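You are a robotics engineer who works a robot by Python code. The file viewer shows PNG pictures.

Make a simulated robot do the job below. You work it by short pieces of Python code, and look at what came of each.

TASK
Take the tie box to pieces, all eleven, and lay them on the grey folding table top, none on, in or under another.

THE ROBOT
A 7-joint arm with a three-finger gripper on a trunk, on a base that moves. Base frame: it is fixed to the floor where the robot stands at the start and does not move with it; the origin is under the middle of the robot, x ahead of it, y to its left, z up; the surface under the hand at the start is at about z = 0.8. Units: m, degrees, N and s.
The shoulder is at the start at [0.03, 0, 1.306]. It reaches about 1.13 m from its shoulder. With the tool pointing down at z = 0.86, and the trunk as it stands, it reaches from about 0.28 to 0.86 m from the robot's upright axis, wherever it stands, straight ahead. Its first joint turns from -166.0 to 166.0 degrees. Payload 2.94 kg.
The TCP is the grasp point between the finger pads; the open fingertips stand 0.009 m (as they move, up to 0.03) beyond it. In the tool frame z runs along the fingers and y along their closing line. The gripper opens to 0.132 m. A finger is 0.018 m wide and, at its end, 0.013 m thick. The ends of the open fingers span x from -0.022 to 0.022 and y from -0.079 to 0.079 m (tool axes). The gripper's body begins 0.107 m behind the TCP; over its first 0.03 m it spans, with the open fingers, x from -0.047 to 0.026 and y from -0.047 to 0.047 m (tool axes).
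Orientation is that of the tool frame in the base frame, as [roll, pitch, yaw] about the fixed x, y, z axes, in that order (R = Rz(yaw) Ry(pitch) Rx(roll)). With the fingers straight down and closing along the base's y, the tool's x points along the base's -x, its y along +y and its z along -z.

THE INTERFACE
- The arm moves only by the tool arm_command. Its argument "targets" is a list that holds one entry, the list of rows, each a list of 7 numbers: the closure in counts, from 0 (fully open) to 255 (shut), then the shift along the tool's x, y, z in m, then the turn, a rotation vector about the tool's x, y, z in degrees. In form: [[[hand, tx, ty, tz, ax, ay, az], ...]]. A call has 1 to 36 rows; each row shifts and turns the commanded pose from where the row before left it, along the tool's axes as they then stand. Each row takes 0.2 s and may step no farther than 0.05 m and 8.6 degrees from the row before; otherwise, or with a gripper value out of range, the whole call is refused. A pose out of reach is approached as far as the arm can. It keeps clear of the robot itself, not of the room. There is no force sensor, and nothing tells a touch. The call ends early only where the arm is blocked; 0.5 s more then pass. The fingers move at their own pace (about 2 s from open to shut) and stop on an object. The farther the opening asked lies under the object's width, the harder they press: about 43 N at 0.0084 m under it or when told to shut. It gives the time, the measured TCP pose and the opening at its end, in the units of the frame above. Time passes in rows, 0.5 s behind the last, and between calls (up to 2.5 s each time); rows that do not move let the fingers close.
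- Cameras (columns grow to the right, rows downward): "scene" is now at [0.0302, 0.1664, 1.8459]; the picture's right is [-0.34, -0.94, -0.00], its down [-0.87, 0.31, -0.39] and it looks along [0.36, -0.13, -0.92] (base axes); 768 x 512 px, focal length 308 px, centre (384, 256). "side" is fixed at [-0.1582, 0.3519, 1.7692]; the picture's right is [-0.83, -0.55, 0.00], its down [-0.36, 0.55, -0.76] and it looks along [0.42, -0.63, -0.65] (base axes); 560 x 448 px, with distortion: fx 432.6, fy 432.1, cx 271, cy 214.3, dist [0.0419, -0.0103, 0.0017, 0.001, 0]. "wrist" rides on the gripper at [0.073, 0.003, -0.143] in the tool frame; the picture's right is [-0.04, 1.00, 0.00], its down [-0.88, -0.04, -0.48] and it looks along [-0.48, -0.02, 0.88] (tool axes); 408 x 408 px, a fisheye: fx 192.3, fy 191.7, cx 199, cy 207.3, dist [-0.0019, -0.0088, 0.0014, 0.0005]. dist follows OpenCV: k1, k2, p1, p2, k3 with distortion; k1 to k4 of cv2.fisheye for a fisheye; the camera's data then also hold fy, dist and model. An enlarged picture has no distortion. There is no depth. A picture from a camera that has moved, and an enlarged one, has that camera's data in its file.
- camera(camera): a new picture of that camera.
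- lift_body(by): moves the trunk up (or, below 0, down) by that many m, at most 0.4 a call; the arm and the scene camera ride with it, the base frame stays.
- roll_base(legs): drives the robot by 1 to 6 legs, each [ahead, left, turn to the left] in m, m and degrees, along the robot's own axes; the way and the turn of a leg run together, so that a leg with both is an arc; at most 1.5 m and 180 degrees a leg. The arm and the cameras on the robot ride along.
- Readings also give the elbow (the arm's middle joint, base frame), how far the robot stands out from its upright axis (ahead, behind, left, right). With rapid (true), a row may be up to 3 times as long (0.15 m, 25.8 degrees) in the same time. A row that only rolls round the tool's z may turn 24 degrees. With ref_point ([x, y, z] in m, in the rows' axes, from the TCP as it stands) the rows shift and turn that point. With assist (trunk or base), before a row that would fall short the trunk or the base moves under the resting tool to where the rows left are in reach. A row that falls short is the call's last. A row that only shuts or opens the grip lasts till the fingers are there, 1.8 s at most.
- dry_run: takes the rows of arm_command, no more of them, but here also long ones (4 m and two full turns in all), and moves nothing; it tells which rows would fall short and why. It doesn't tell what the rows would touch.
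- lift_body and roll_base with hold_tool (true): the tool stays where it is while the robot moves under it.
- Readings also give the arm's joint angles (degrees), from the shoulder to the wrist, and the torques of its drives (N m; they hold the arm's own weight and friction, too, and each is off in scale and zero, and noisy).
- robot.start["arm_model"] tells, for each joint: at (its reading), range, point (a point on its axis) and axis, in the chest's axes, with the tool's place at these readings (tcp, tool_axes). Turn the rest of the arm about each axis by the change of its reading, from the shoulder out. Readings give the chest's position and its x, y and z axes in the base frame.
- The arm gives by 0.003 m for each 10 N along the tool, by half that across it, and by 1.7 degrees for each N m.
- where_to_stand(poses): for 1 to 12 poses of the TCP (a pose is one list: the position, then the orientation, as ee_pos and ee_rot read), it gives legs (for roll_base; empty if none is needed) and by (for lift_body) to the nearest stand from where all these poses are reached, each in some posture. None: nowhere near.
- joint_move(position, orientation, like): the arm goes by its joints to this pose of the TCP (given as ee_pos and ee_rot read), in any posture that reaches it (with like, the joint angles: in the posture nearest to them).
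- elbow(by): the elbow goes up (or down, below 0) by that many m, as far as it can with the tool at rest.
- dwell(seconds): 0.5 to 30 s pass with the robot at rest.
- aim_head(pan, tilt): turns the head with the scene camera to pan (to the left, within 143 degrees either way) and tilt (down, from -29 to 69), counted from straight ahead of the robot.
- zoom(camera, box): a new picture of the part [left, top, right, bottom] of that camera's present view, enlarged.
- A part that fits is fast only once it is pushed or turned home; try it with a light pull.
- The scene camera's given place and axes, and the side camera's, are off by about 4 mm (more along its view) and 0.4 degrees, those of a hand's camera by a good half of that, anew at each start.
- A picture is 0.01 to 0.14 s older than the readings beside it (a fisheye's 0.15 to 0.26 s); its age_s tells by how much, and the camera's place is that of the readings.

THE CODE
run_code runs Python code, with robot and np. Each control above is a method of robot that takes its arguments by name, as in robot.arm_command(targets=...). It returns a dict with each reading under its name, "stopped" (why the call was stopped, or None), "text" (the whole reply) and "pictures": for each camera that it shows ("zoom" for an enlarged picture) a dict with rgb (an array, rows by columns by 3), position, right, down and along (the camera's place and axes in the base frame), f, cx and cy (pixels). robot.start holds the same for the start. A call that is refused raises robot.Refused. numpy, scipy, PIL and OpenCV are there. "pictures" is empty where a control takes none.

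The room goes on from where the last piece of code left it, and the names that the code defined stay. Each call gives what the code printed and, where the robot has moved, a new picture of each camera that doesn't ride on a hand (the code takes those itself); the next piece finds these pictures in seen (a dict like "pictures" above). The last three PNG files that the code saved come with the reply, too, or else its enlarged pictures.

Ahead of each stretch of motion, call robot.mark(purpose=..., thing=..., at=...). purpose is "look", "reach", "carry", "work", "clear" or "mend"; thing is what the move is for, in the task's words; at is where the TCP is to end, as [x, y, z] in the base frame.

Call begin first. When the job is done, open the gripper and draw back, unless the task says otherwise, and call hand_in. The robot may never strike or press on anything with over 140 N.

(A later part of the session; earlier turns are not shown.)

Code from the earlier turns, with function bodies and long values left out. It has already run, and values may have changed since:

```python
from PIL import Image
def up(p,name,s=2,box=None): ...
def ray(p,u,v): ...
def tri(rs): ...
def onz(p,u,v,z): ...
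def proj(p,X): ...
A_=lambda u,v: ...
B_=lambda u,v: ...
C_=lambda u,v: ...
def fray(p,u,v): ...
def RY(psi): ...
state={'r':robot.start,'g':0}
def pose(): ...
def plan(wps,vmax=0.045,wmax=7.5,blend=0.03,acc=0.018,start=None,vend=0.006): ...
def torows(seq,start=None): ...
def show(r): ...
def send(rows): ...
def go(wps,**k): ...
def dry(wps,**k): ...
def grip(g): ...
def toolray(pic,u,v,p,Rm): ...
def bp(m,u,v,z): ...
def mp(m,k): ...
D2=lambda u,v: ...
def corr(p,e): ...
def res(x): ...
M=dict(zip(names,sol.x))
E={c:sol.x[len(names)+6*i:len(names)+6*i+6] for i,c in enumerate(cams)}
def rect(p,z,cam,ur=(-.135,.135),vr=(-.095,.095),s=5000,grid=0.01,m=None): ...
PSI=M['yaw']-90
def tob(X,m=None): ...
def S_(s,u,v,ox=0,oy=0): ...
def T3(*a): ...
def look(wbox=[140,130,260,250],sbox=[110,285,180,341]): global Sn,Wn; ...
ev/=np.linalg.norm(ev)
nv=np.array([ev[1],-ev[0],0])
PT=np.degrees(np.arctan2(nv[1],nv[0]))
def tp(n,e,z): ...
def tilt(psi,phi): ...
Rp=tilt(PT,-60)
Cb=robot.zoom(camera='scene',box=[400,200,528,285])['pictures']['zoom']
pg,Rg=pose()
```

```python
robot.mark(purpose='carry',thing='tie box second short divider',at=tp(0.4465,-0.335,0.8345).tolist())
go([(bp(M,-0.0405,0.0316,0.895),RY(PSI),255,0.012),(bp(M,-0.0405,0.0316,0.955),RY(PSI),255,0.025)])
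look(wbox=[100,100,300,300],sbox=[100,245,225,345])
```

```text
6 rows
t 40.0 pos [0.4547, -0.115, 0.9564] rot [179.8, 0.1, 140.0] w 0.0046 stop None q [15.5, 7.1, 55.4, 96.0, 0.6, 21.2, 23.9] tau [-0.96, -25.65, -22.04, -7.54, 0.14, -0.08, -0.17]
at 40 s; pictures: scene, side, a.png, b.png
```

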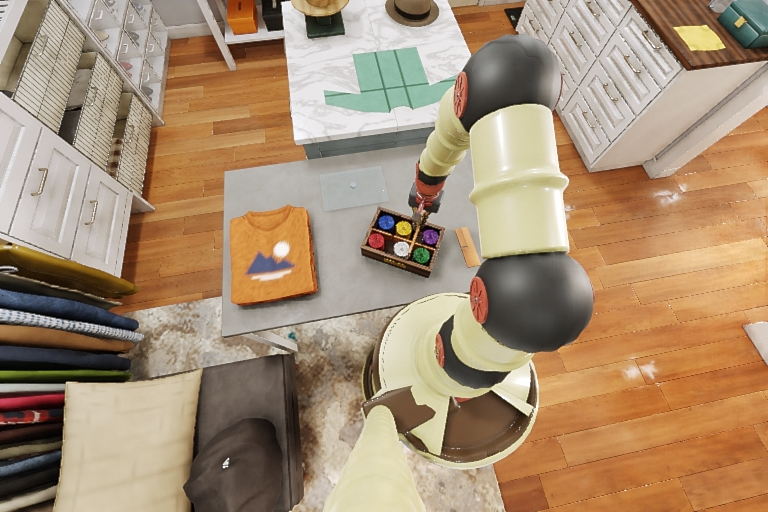

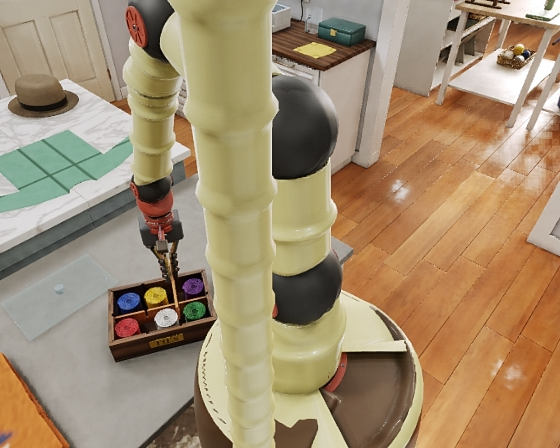

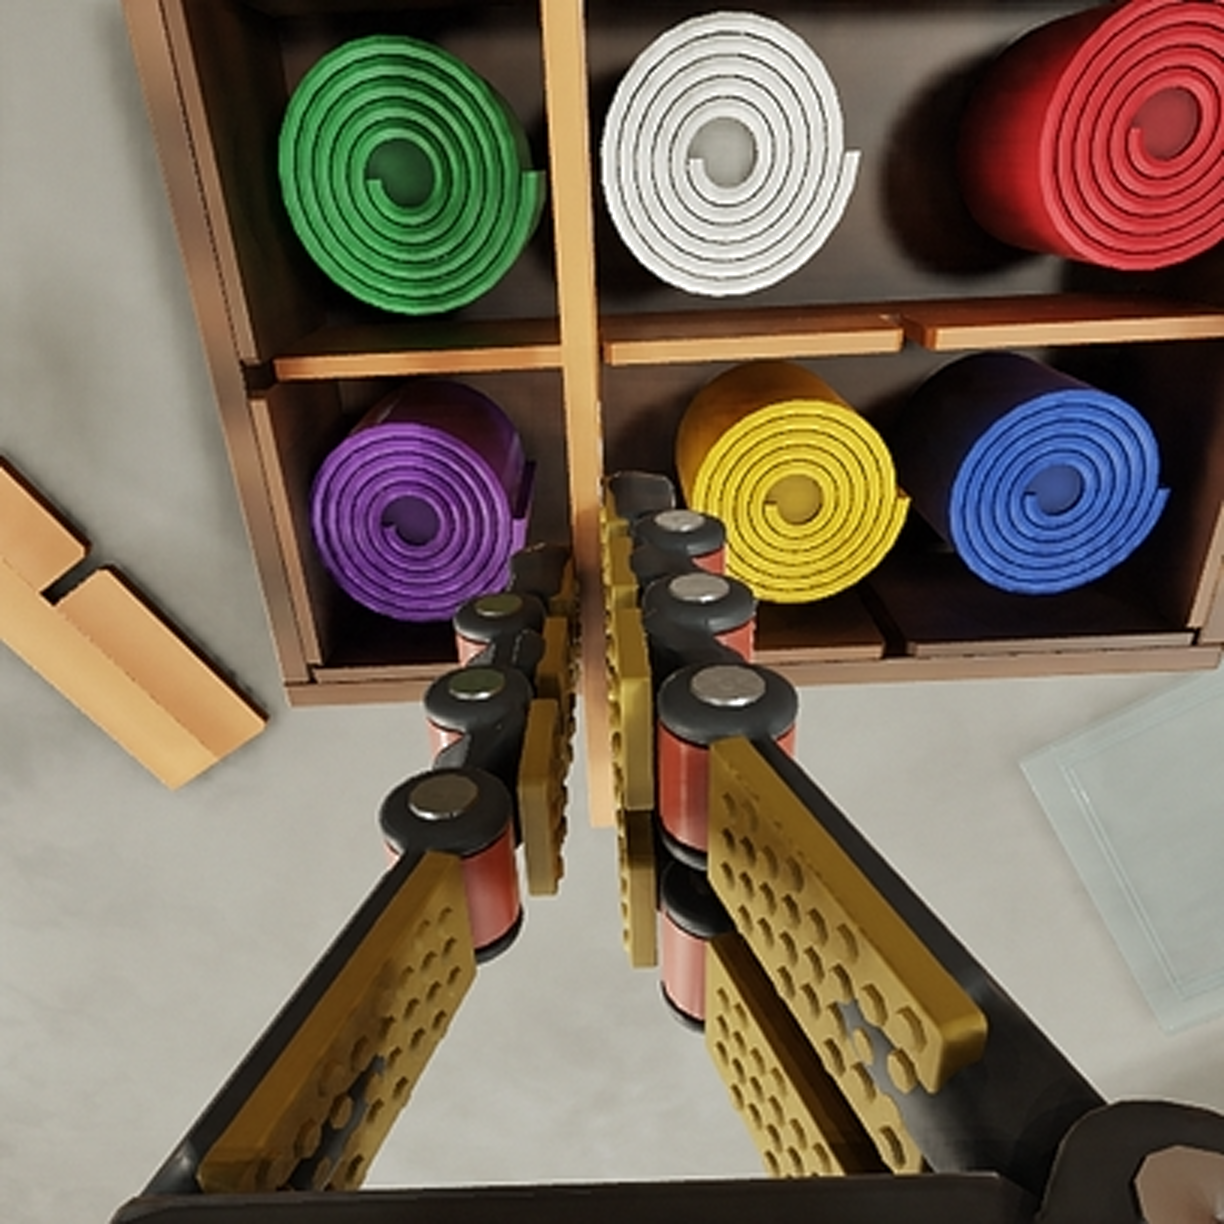

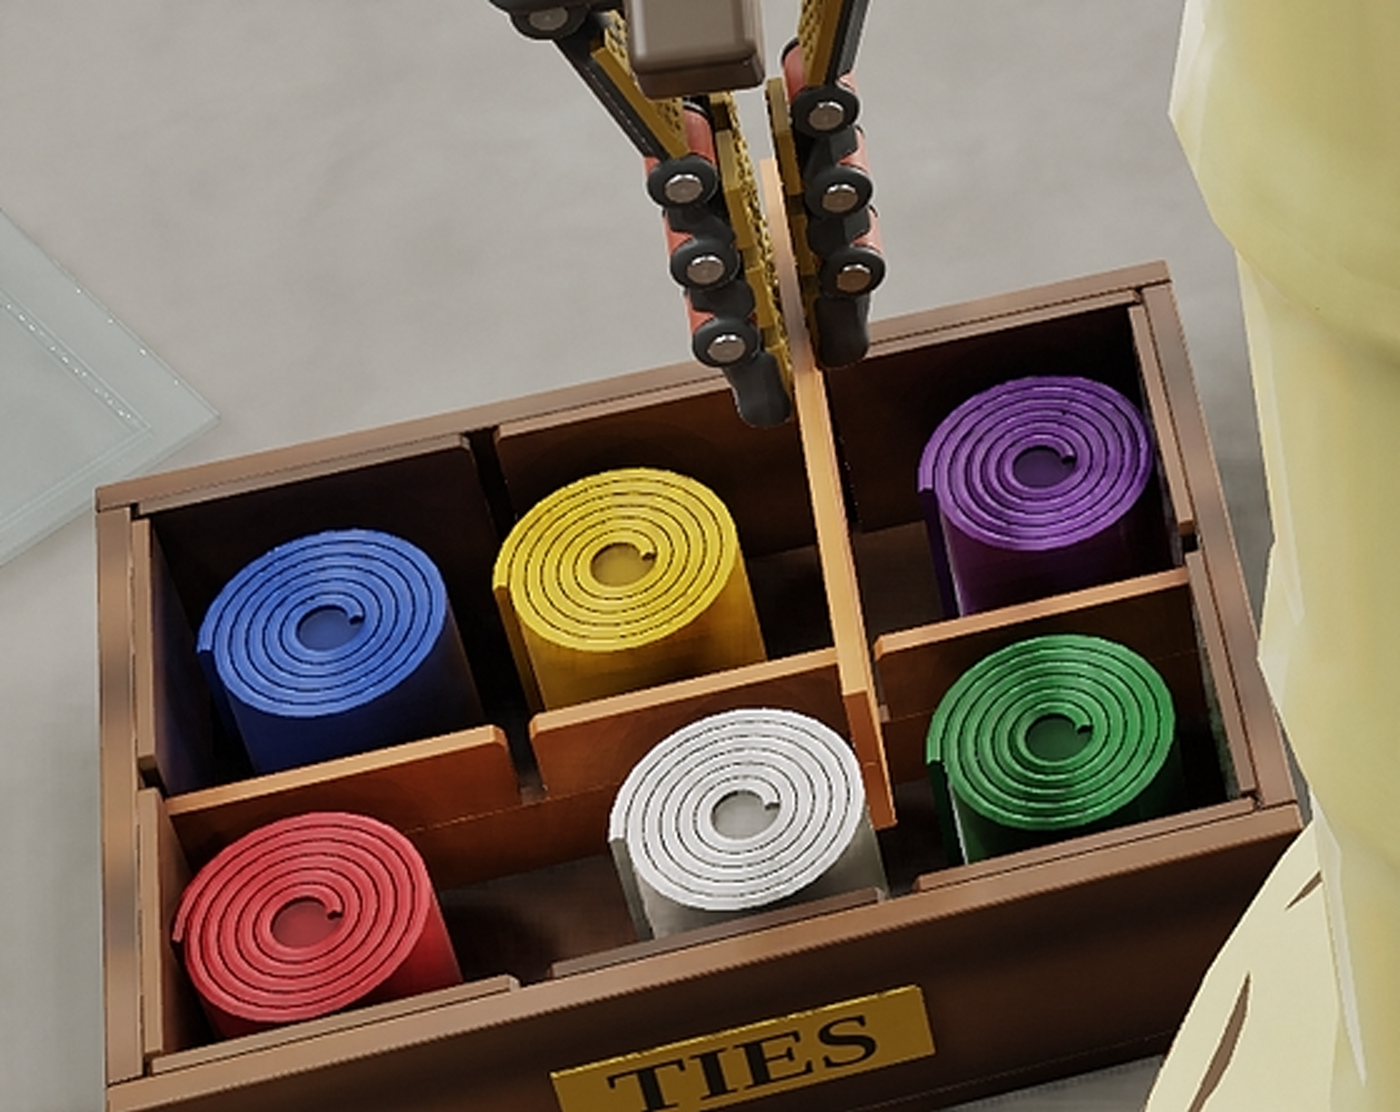

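```python
P2=tp(0.4465,-0.333,0.8352)
wps=[(tp(0.4465,-0.32,0.93),tilt(PT-4,-50),255),(P2+[0,0,0.015],Rp,255,0.03),(P2,Rp,255,0.008)]
dry(wps,blend=0.03)
go(wps,blend=0.03)
Wn=robot.zoom(camera='wrist',box=[100,70,300,270])['pictures']['zoom'];up(Wn,'a.png',3)
Cb=robot.zoom(camera='scene',box=[355,195,483,280])['pictures']['zoom']
Image.fromarray(rect(Cb,M['z3'],'scene')).save('b.png')
```

```text
14 rows every row is in reach
14 rows
t 43.2 pos [0.3905, -0.4014, 0.8337] rot [120.0, 0.1, 171.0] w 0.0046 stop None q [63.0, 73.5, 33.6, 34.6, 30.7, 92.3, -68.9] tau [-1.54, -44.24, -21.62, -8.06, 0.63, 1.89, -0.11]
at 43 s; pictures: scene, side, a.png, b.png
```

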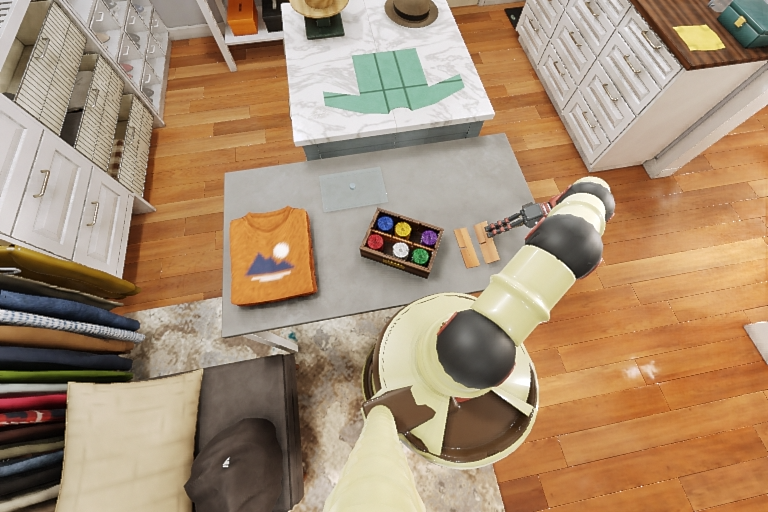

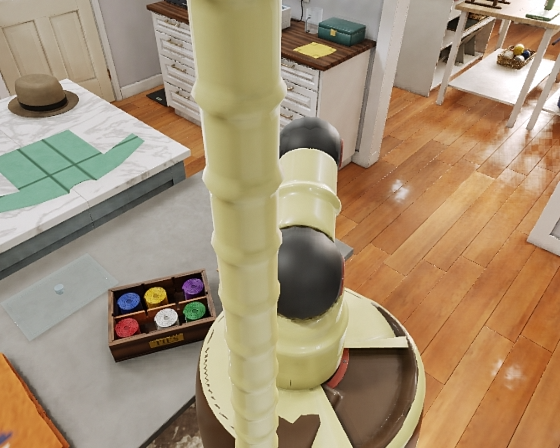

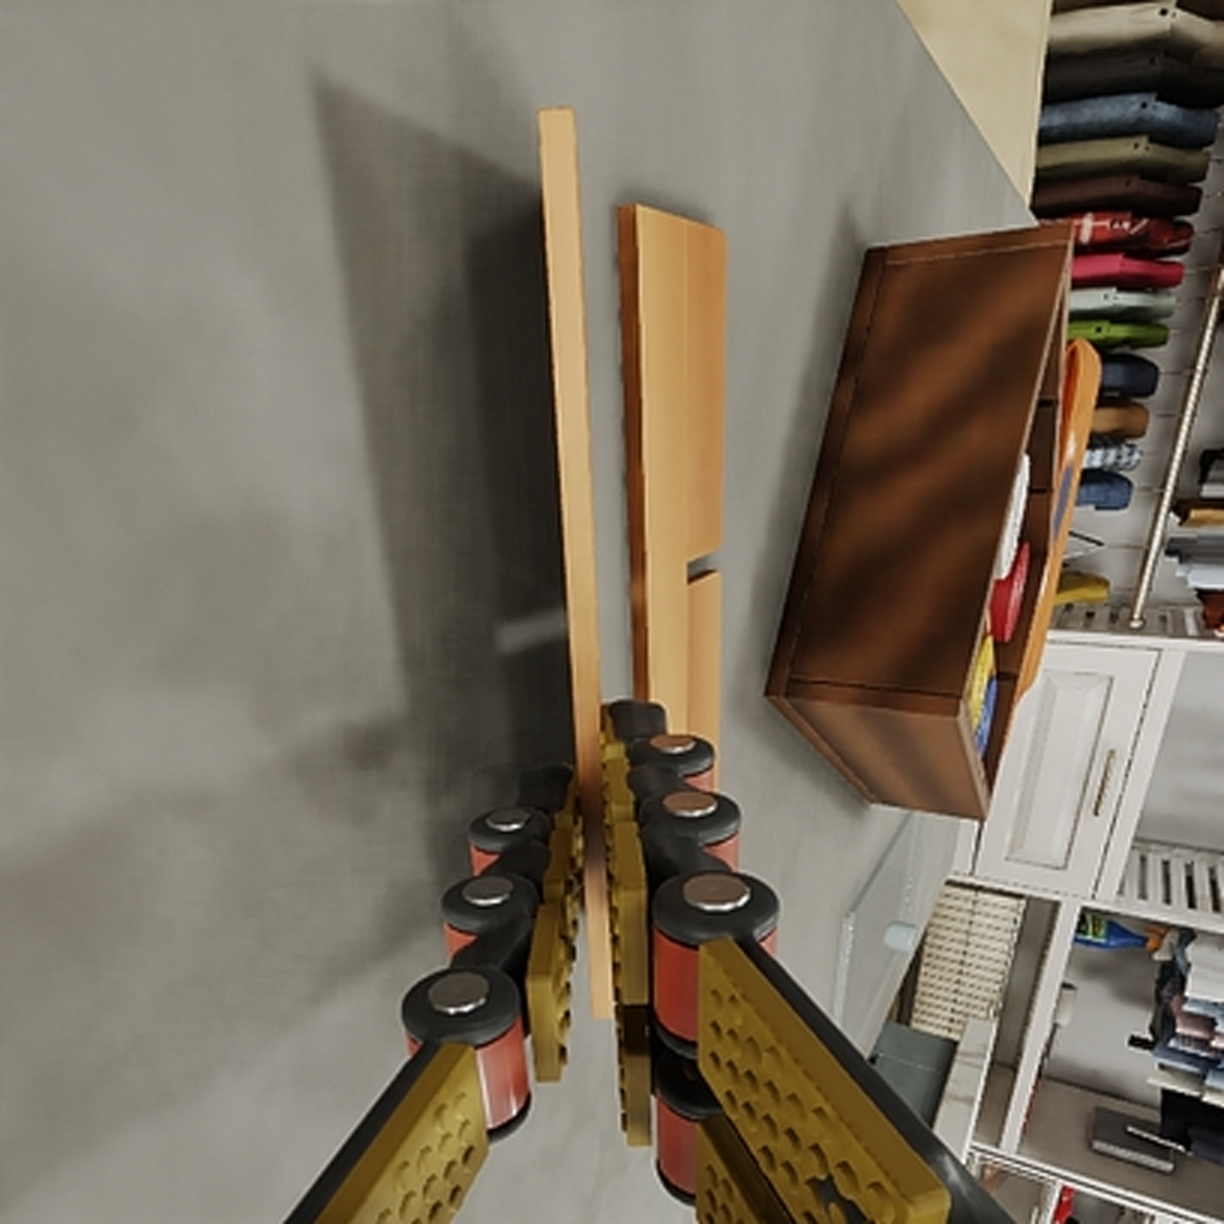

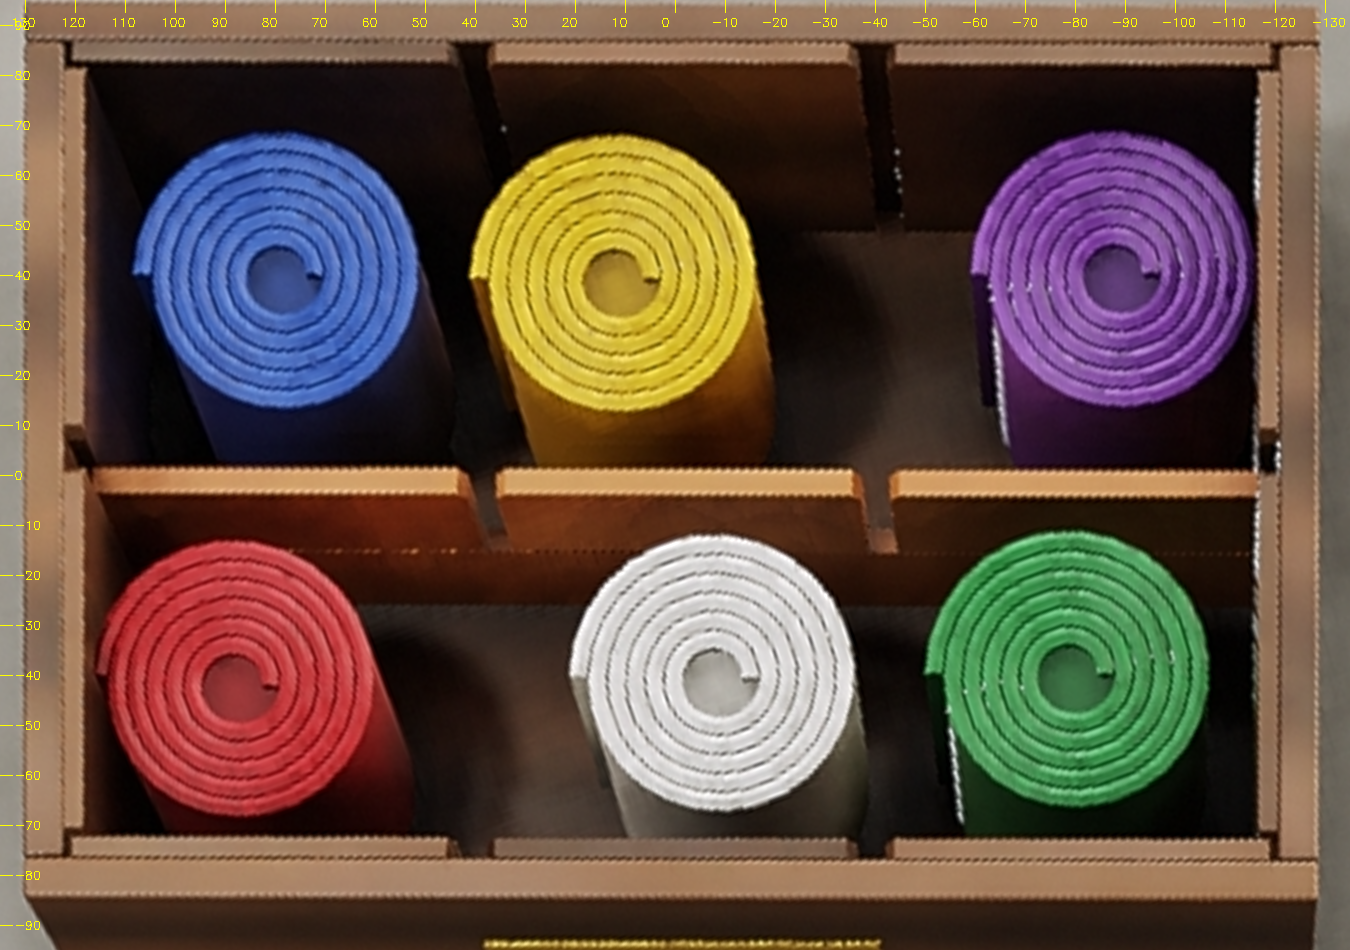

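```python
p,_=pose()
robot.mark(purpose='clear',thing='tie box second short divider',at=(p-0.04*ev).tolist())
rows=[[233,0,0,0,0,0,0]]
state['g']=233
rows+=torows(plan([(p-0.038*ev+[0,0,0.001],Rp,233,0.012)]))
send(rows)
Cc=robot.zoom(camera='scene',box=[400,200,528,285])['pictures']['zoom'];up(Cc,'a.png',1.5)
p,_=pose()
T=bp(M,0.044,0.0,0.903)
P3=tp(0.46,-0.41,0.8345)
dry([(P3+[0,0,0.05],Rp,233),(P3,Rp,233),(P3-0.038*ev,Rp,233)])
wps=[(p+[0,0.01,0.10],tilt(PT+5,-50),235),(T+[0,0,0.045],RY(PSI+90),235),(T,RY(PSI+90),235,0.02)]
dry(wps,blend=0.03)
```

```text
t 46.1 pos [0.3841, -0.4388, 0.8364] rot [120.0, 0.1, 171.1] w 0.011 stop None q [64.7, 79.9, 27.4, 29.3, 29.5, 97.2, -67.2] tau [-0.24, -46.88, -23.26, -8.93, 0.73, 2.41, -0.01]
6 rows would fall short: row 6 (row 6: joint 6 at its end (1 is at the shoulder); short by 0.012 m and 0.0 degrees; the last pose is in reach with the trunk moved by -0.05 m; with assist the robot looks for a place from which the rows are in reach)
16 rows every row is in reach
at 46 s; pictures: scene, side, a.png
```

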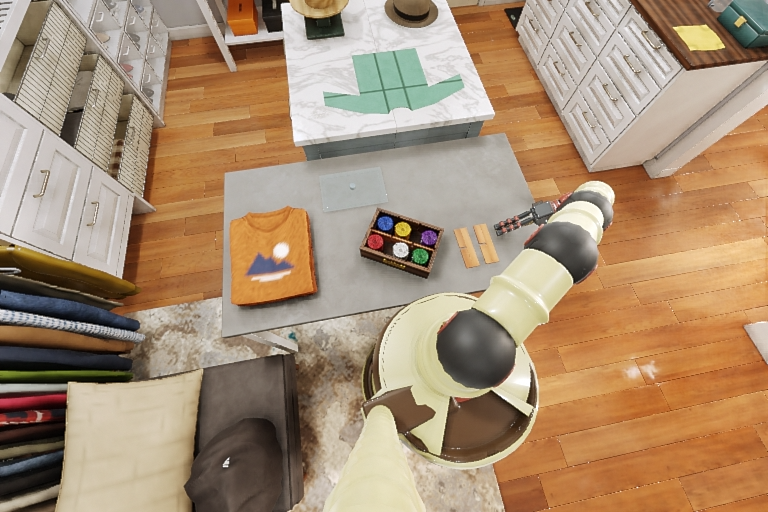

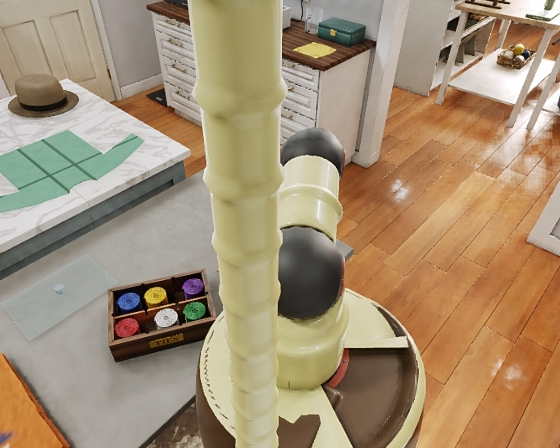

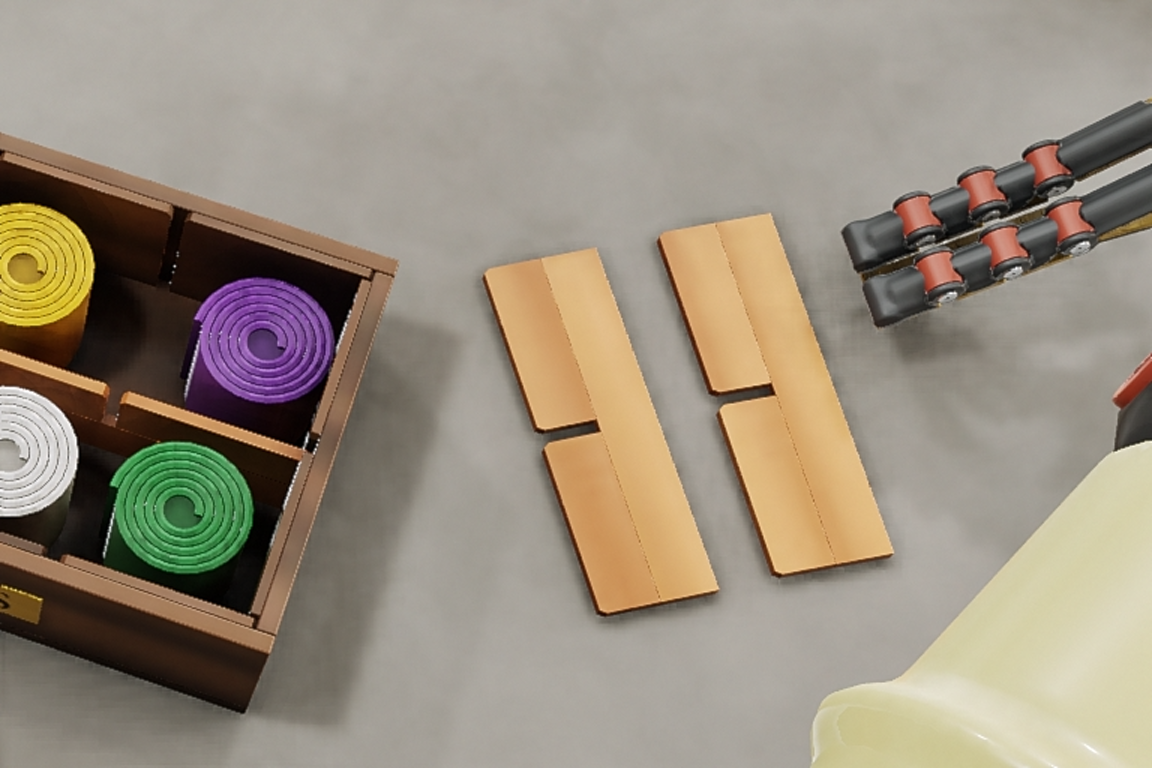

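```python
Rp3=tilt(PT,-55);P3=tp(0.445,-0.405,0.839)
dry([(P3+[0,0,0.05],Rp3,233),(P3,Rp3,233),(P3-0.036*ev,Rp3,233)])
robot.mark(purpose='reach',thing='tie box long divider',at=T.tolist())
go(wps,blend=0.03)
print(tob(pose()[0]))
look(wbox=[130,130,270,270],sbox=[110,280,180,336])
```

```text
6 rows every row is in reach
16 rows
t 50.3 pos [0.4871, -0.0295, 0.9033] rot [179.8, 0.2, -130.0] w 0.011 stop None q [4.0, 10.0, 65.9, 82.9, 0.8, 21.0, -54.8] tau [0.07, -27.61, -22.55, -7.19, 0.17, -0.19, -0.2]
[0.0443 0.0003 0.9033]
at 50 s; pictures: scene, side, a.png, b.png
```

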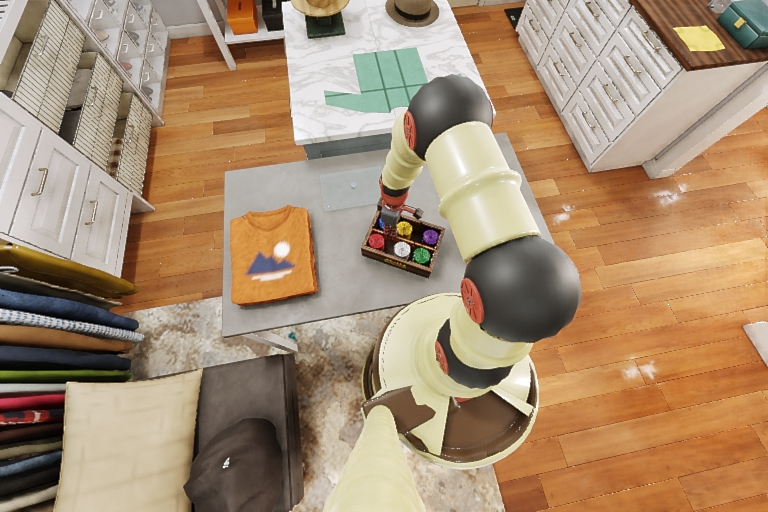

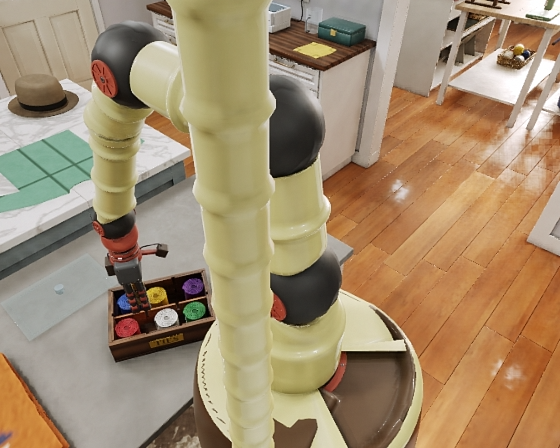

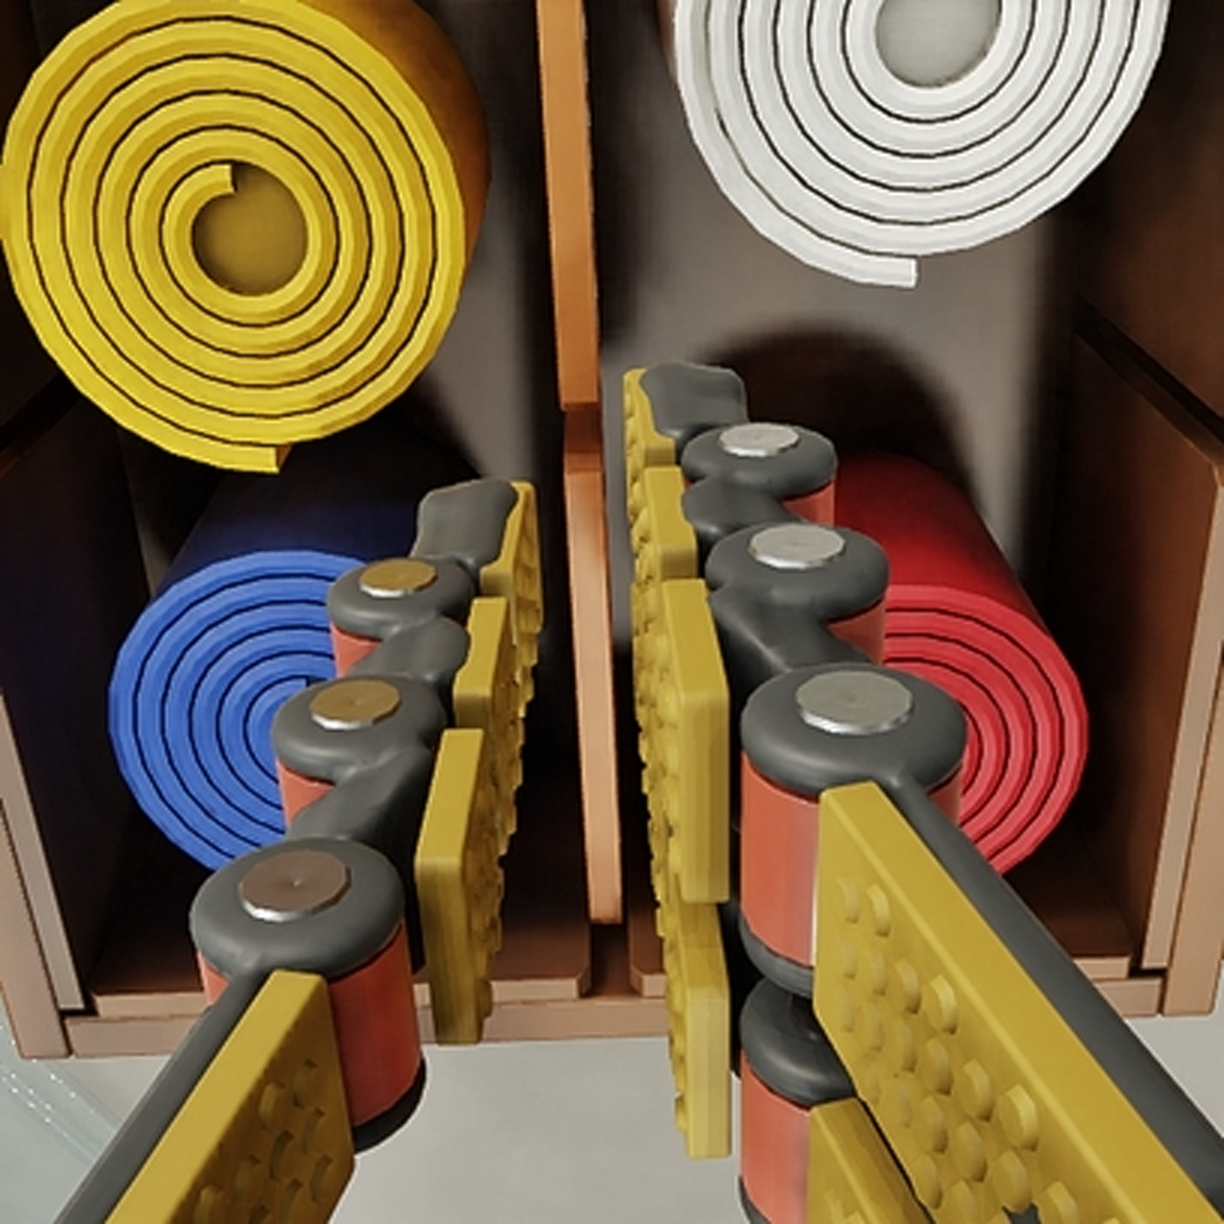

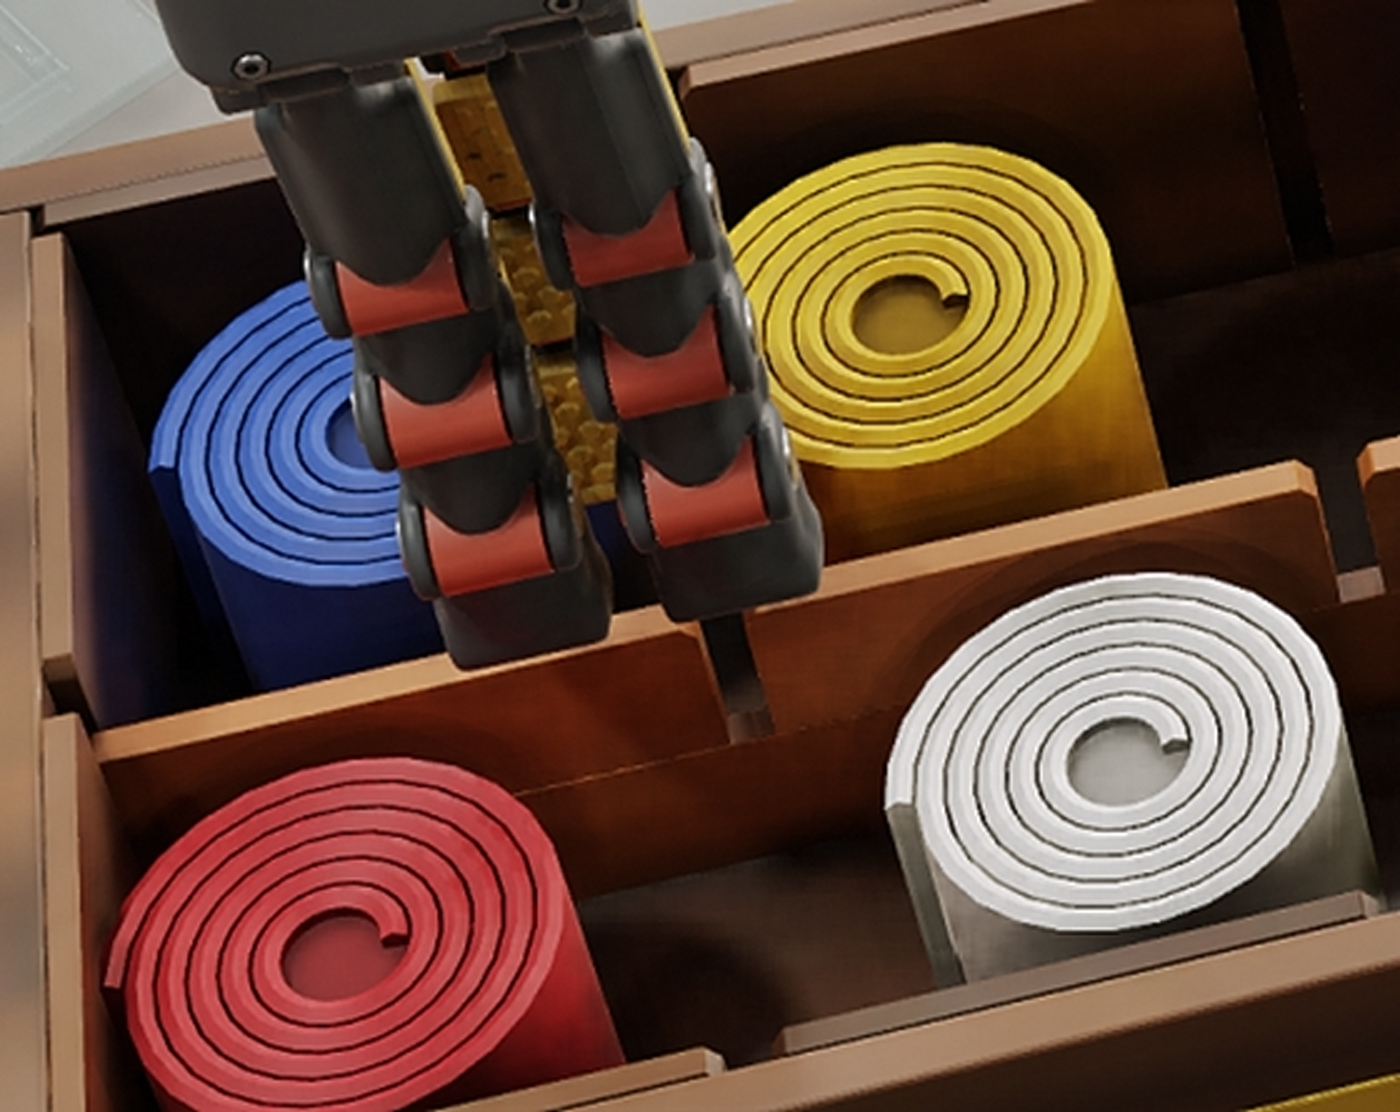

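```python
robot.mark(purpose='reach',thing='tie box long divider',at=bp(M,0.044,0,0.8715).tolist())
send([[235,0,0,0.009,0,0,0],[235,0,0,0.010,0,0,0],[235,0,0,0.008,0,0,0],[235,0,0,0.0045,0,0,0],[235,0,0,0,0,0,0],[255,0,0,0,0,0,0]])
pg,Rg=pose();print(tob(pg))
look(wbox=[130,130,270,270],sbox=[110,280,180,336])
```

```text
t 52.5 pos [0.4871, -0.0308, 0.8707] rot [179.7, 0.0, -130.2] w 0.0049 stop None q [4.0, 14.2, 66.9, 80.2, 0.8, 18.8, -54.7] tau [0.12, -29.41, -22.63, -7.37, 0.17, -0.57, -0.12]
[0.0433 0.0011 0.8707]
at 53 s; pictures: scene, side, a.png, b.png
```

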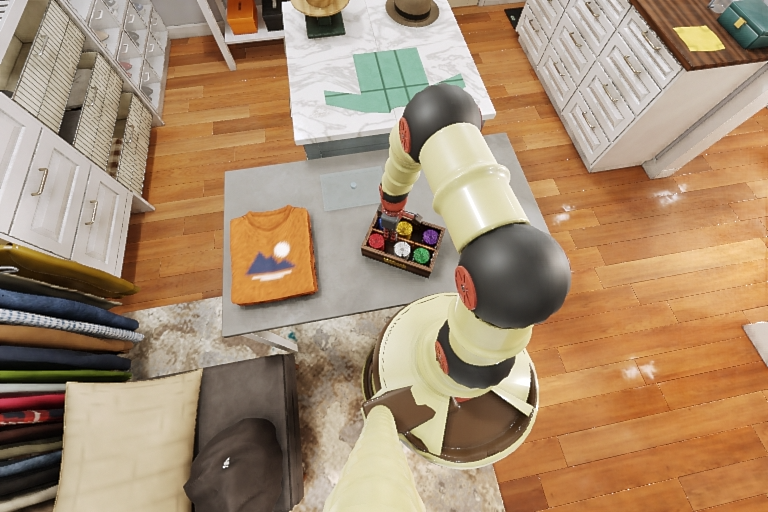

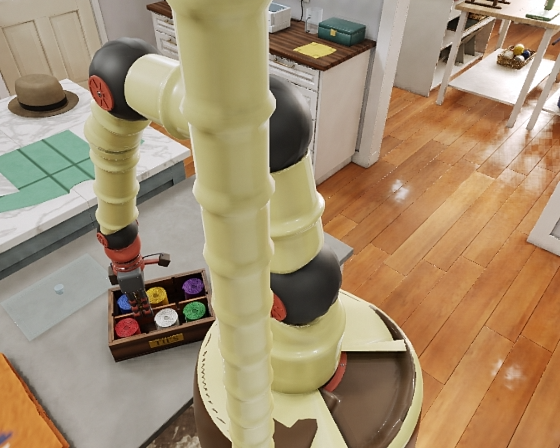

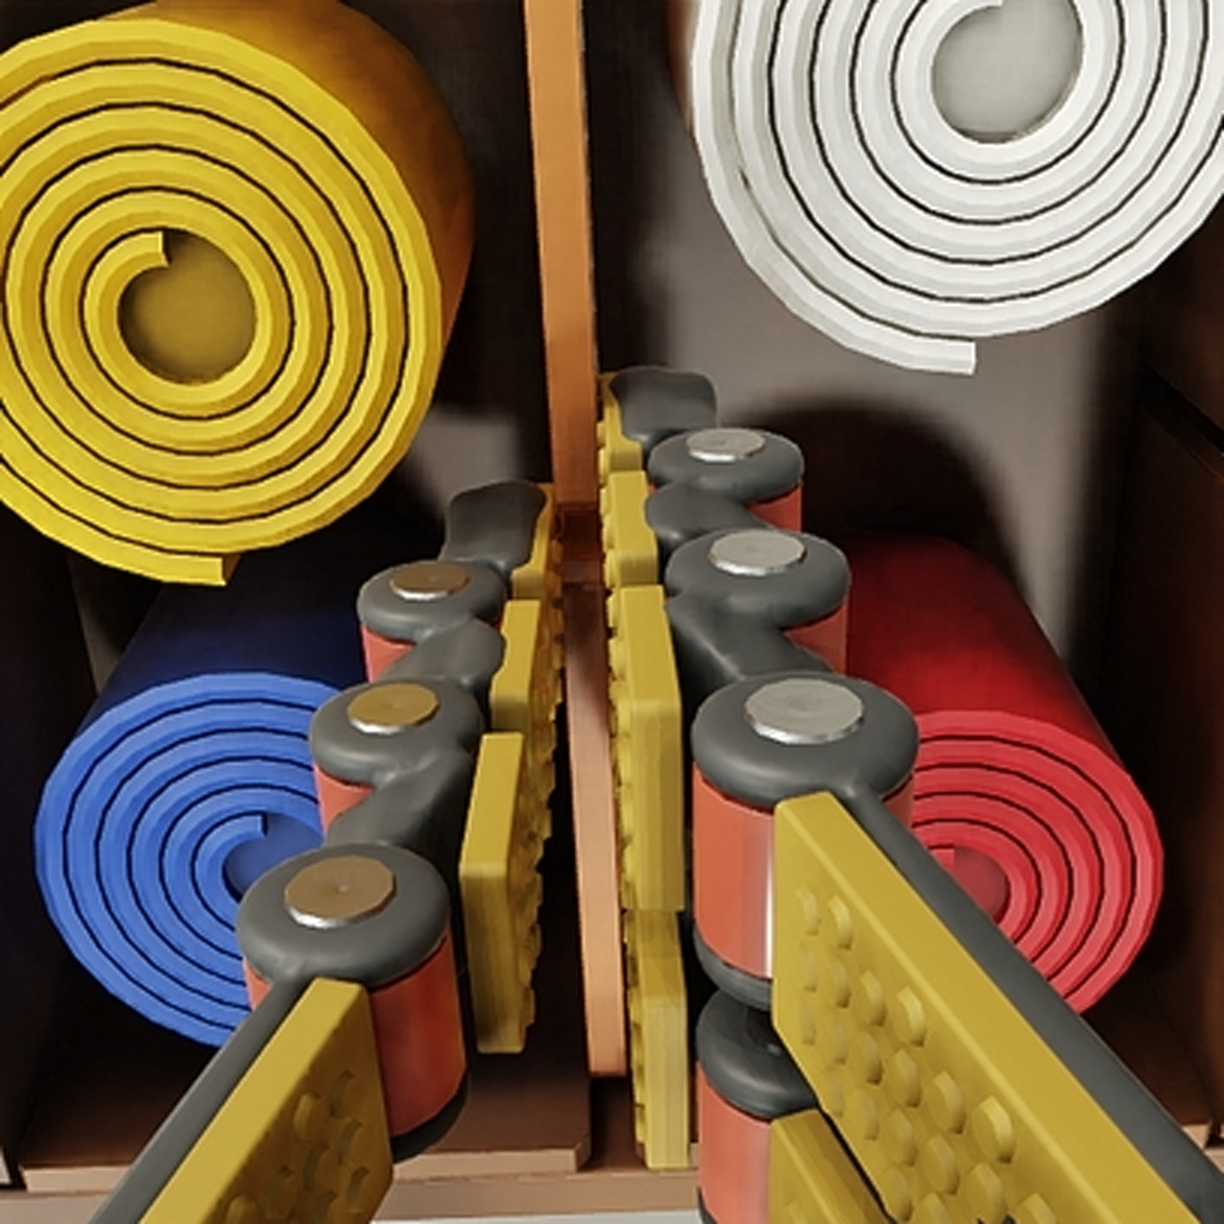

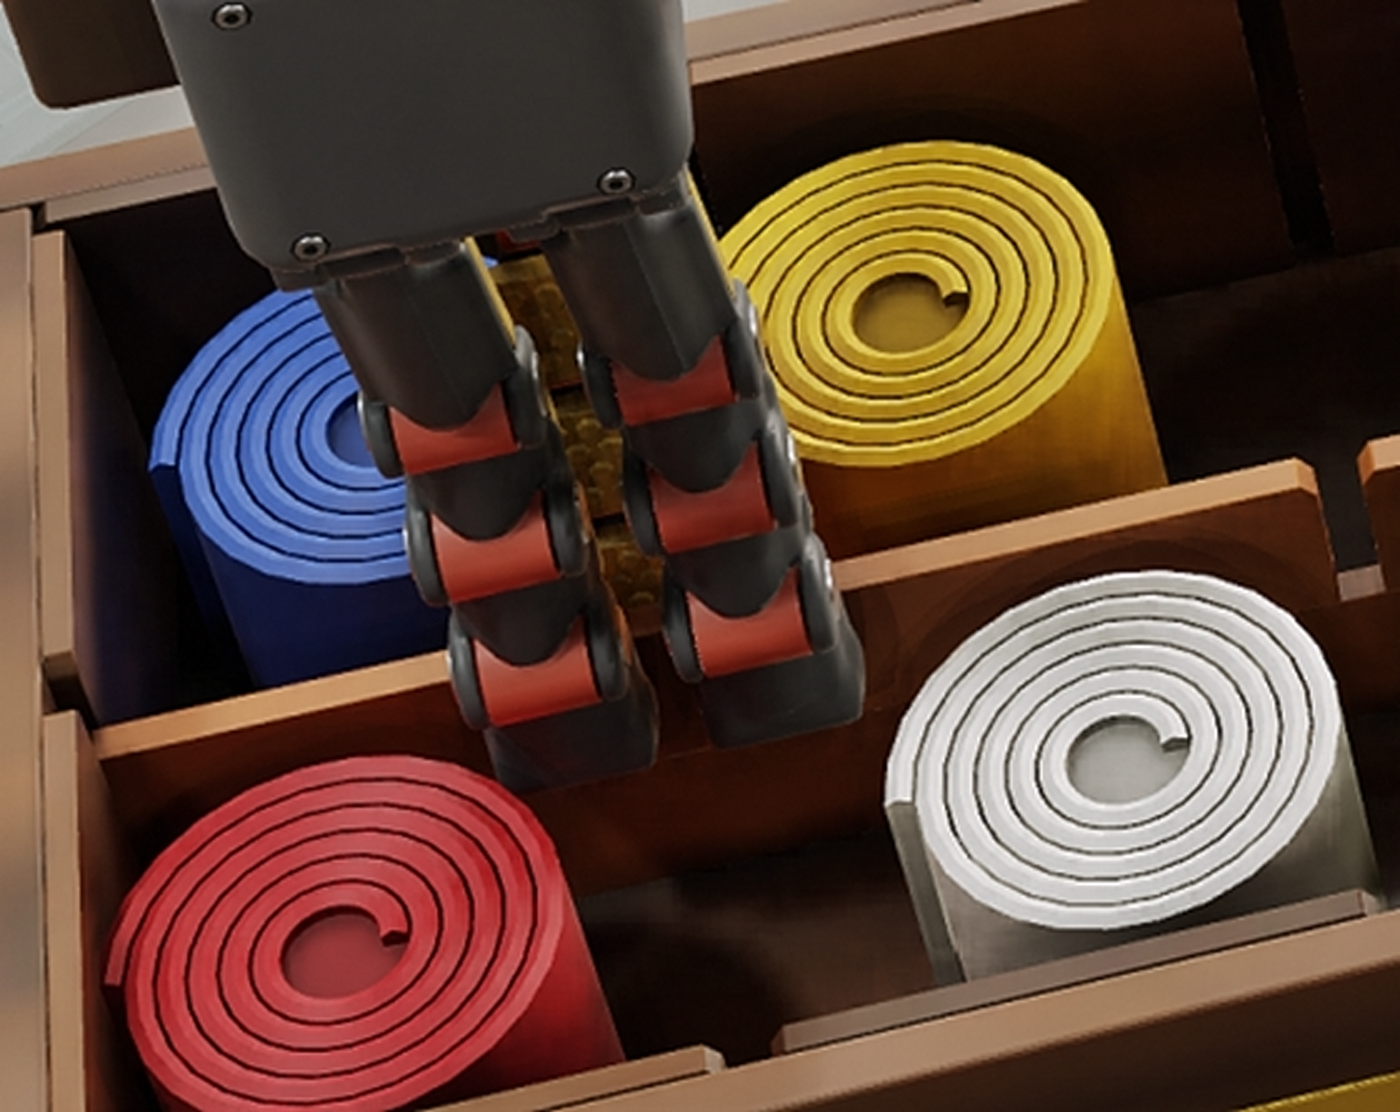

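```python
robot.mark(purpose='carry',thing='tie box long divider',at=P3.tolist())
send([[255,0,0.0003,-d,0,0,0] if i==0 else [255,0,0,-d,0,0,0] for i,d in enumerate([0.008,0.012,0.018,0.022,0.017,0.008])])
print(tob(pose()[0]))
look(wbox=[100,60,300,260],sbox=[95,245,225,365])
```

```text
t 54.2 pos [0.487, -0.0301, 0.9559] rot [179.8, 0.1, -130.0] w 0.0049 stop None q [3.9, 4.1, 62.9, 87.4, 0.6, 25.6, -54.4] tau [-0.28, -26.14, -23.21, -7.37, 0.24, 0.02, -0.24]
[0.0438 0.0006 0.9559]
at 54 s; pictures: scene, side, a.png, b.png
```

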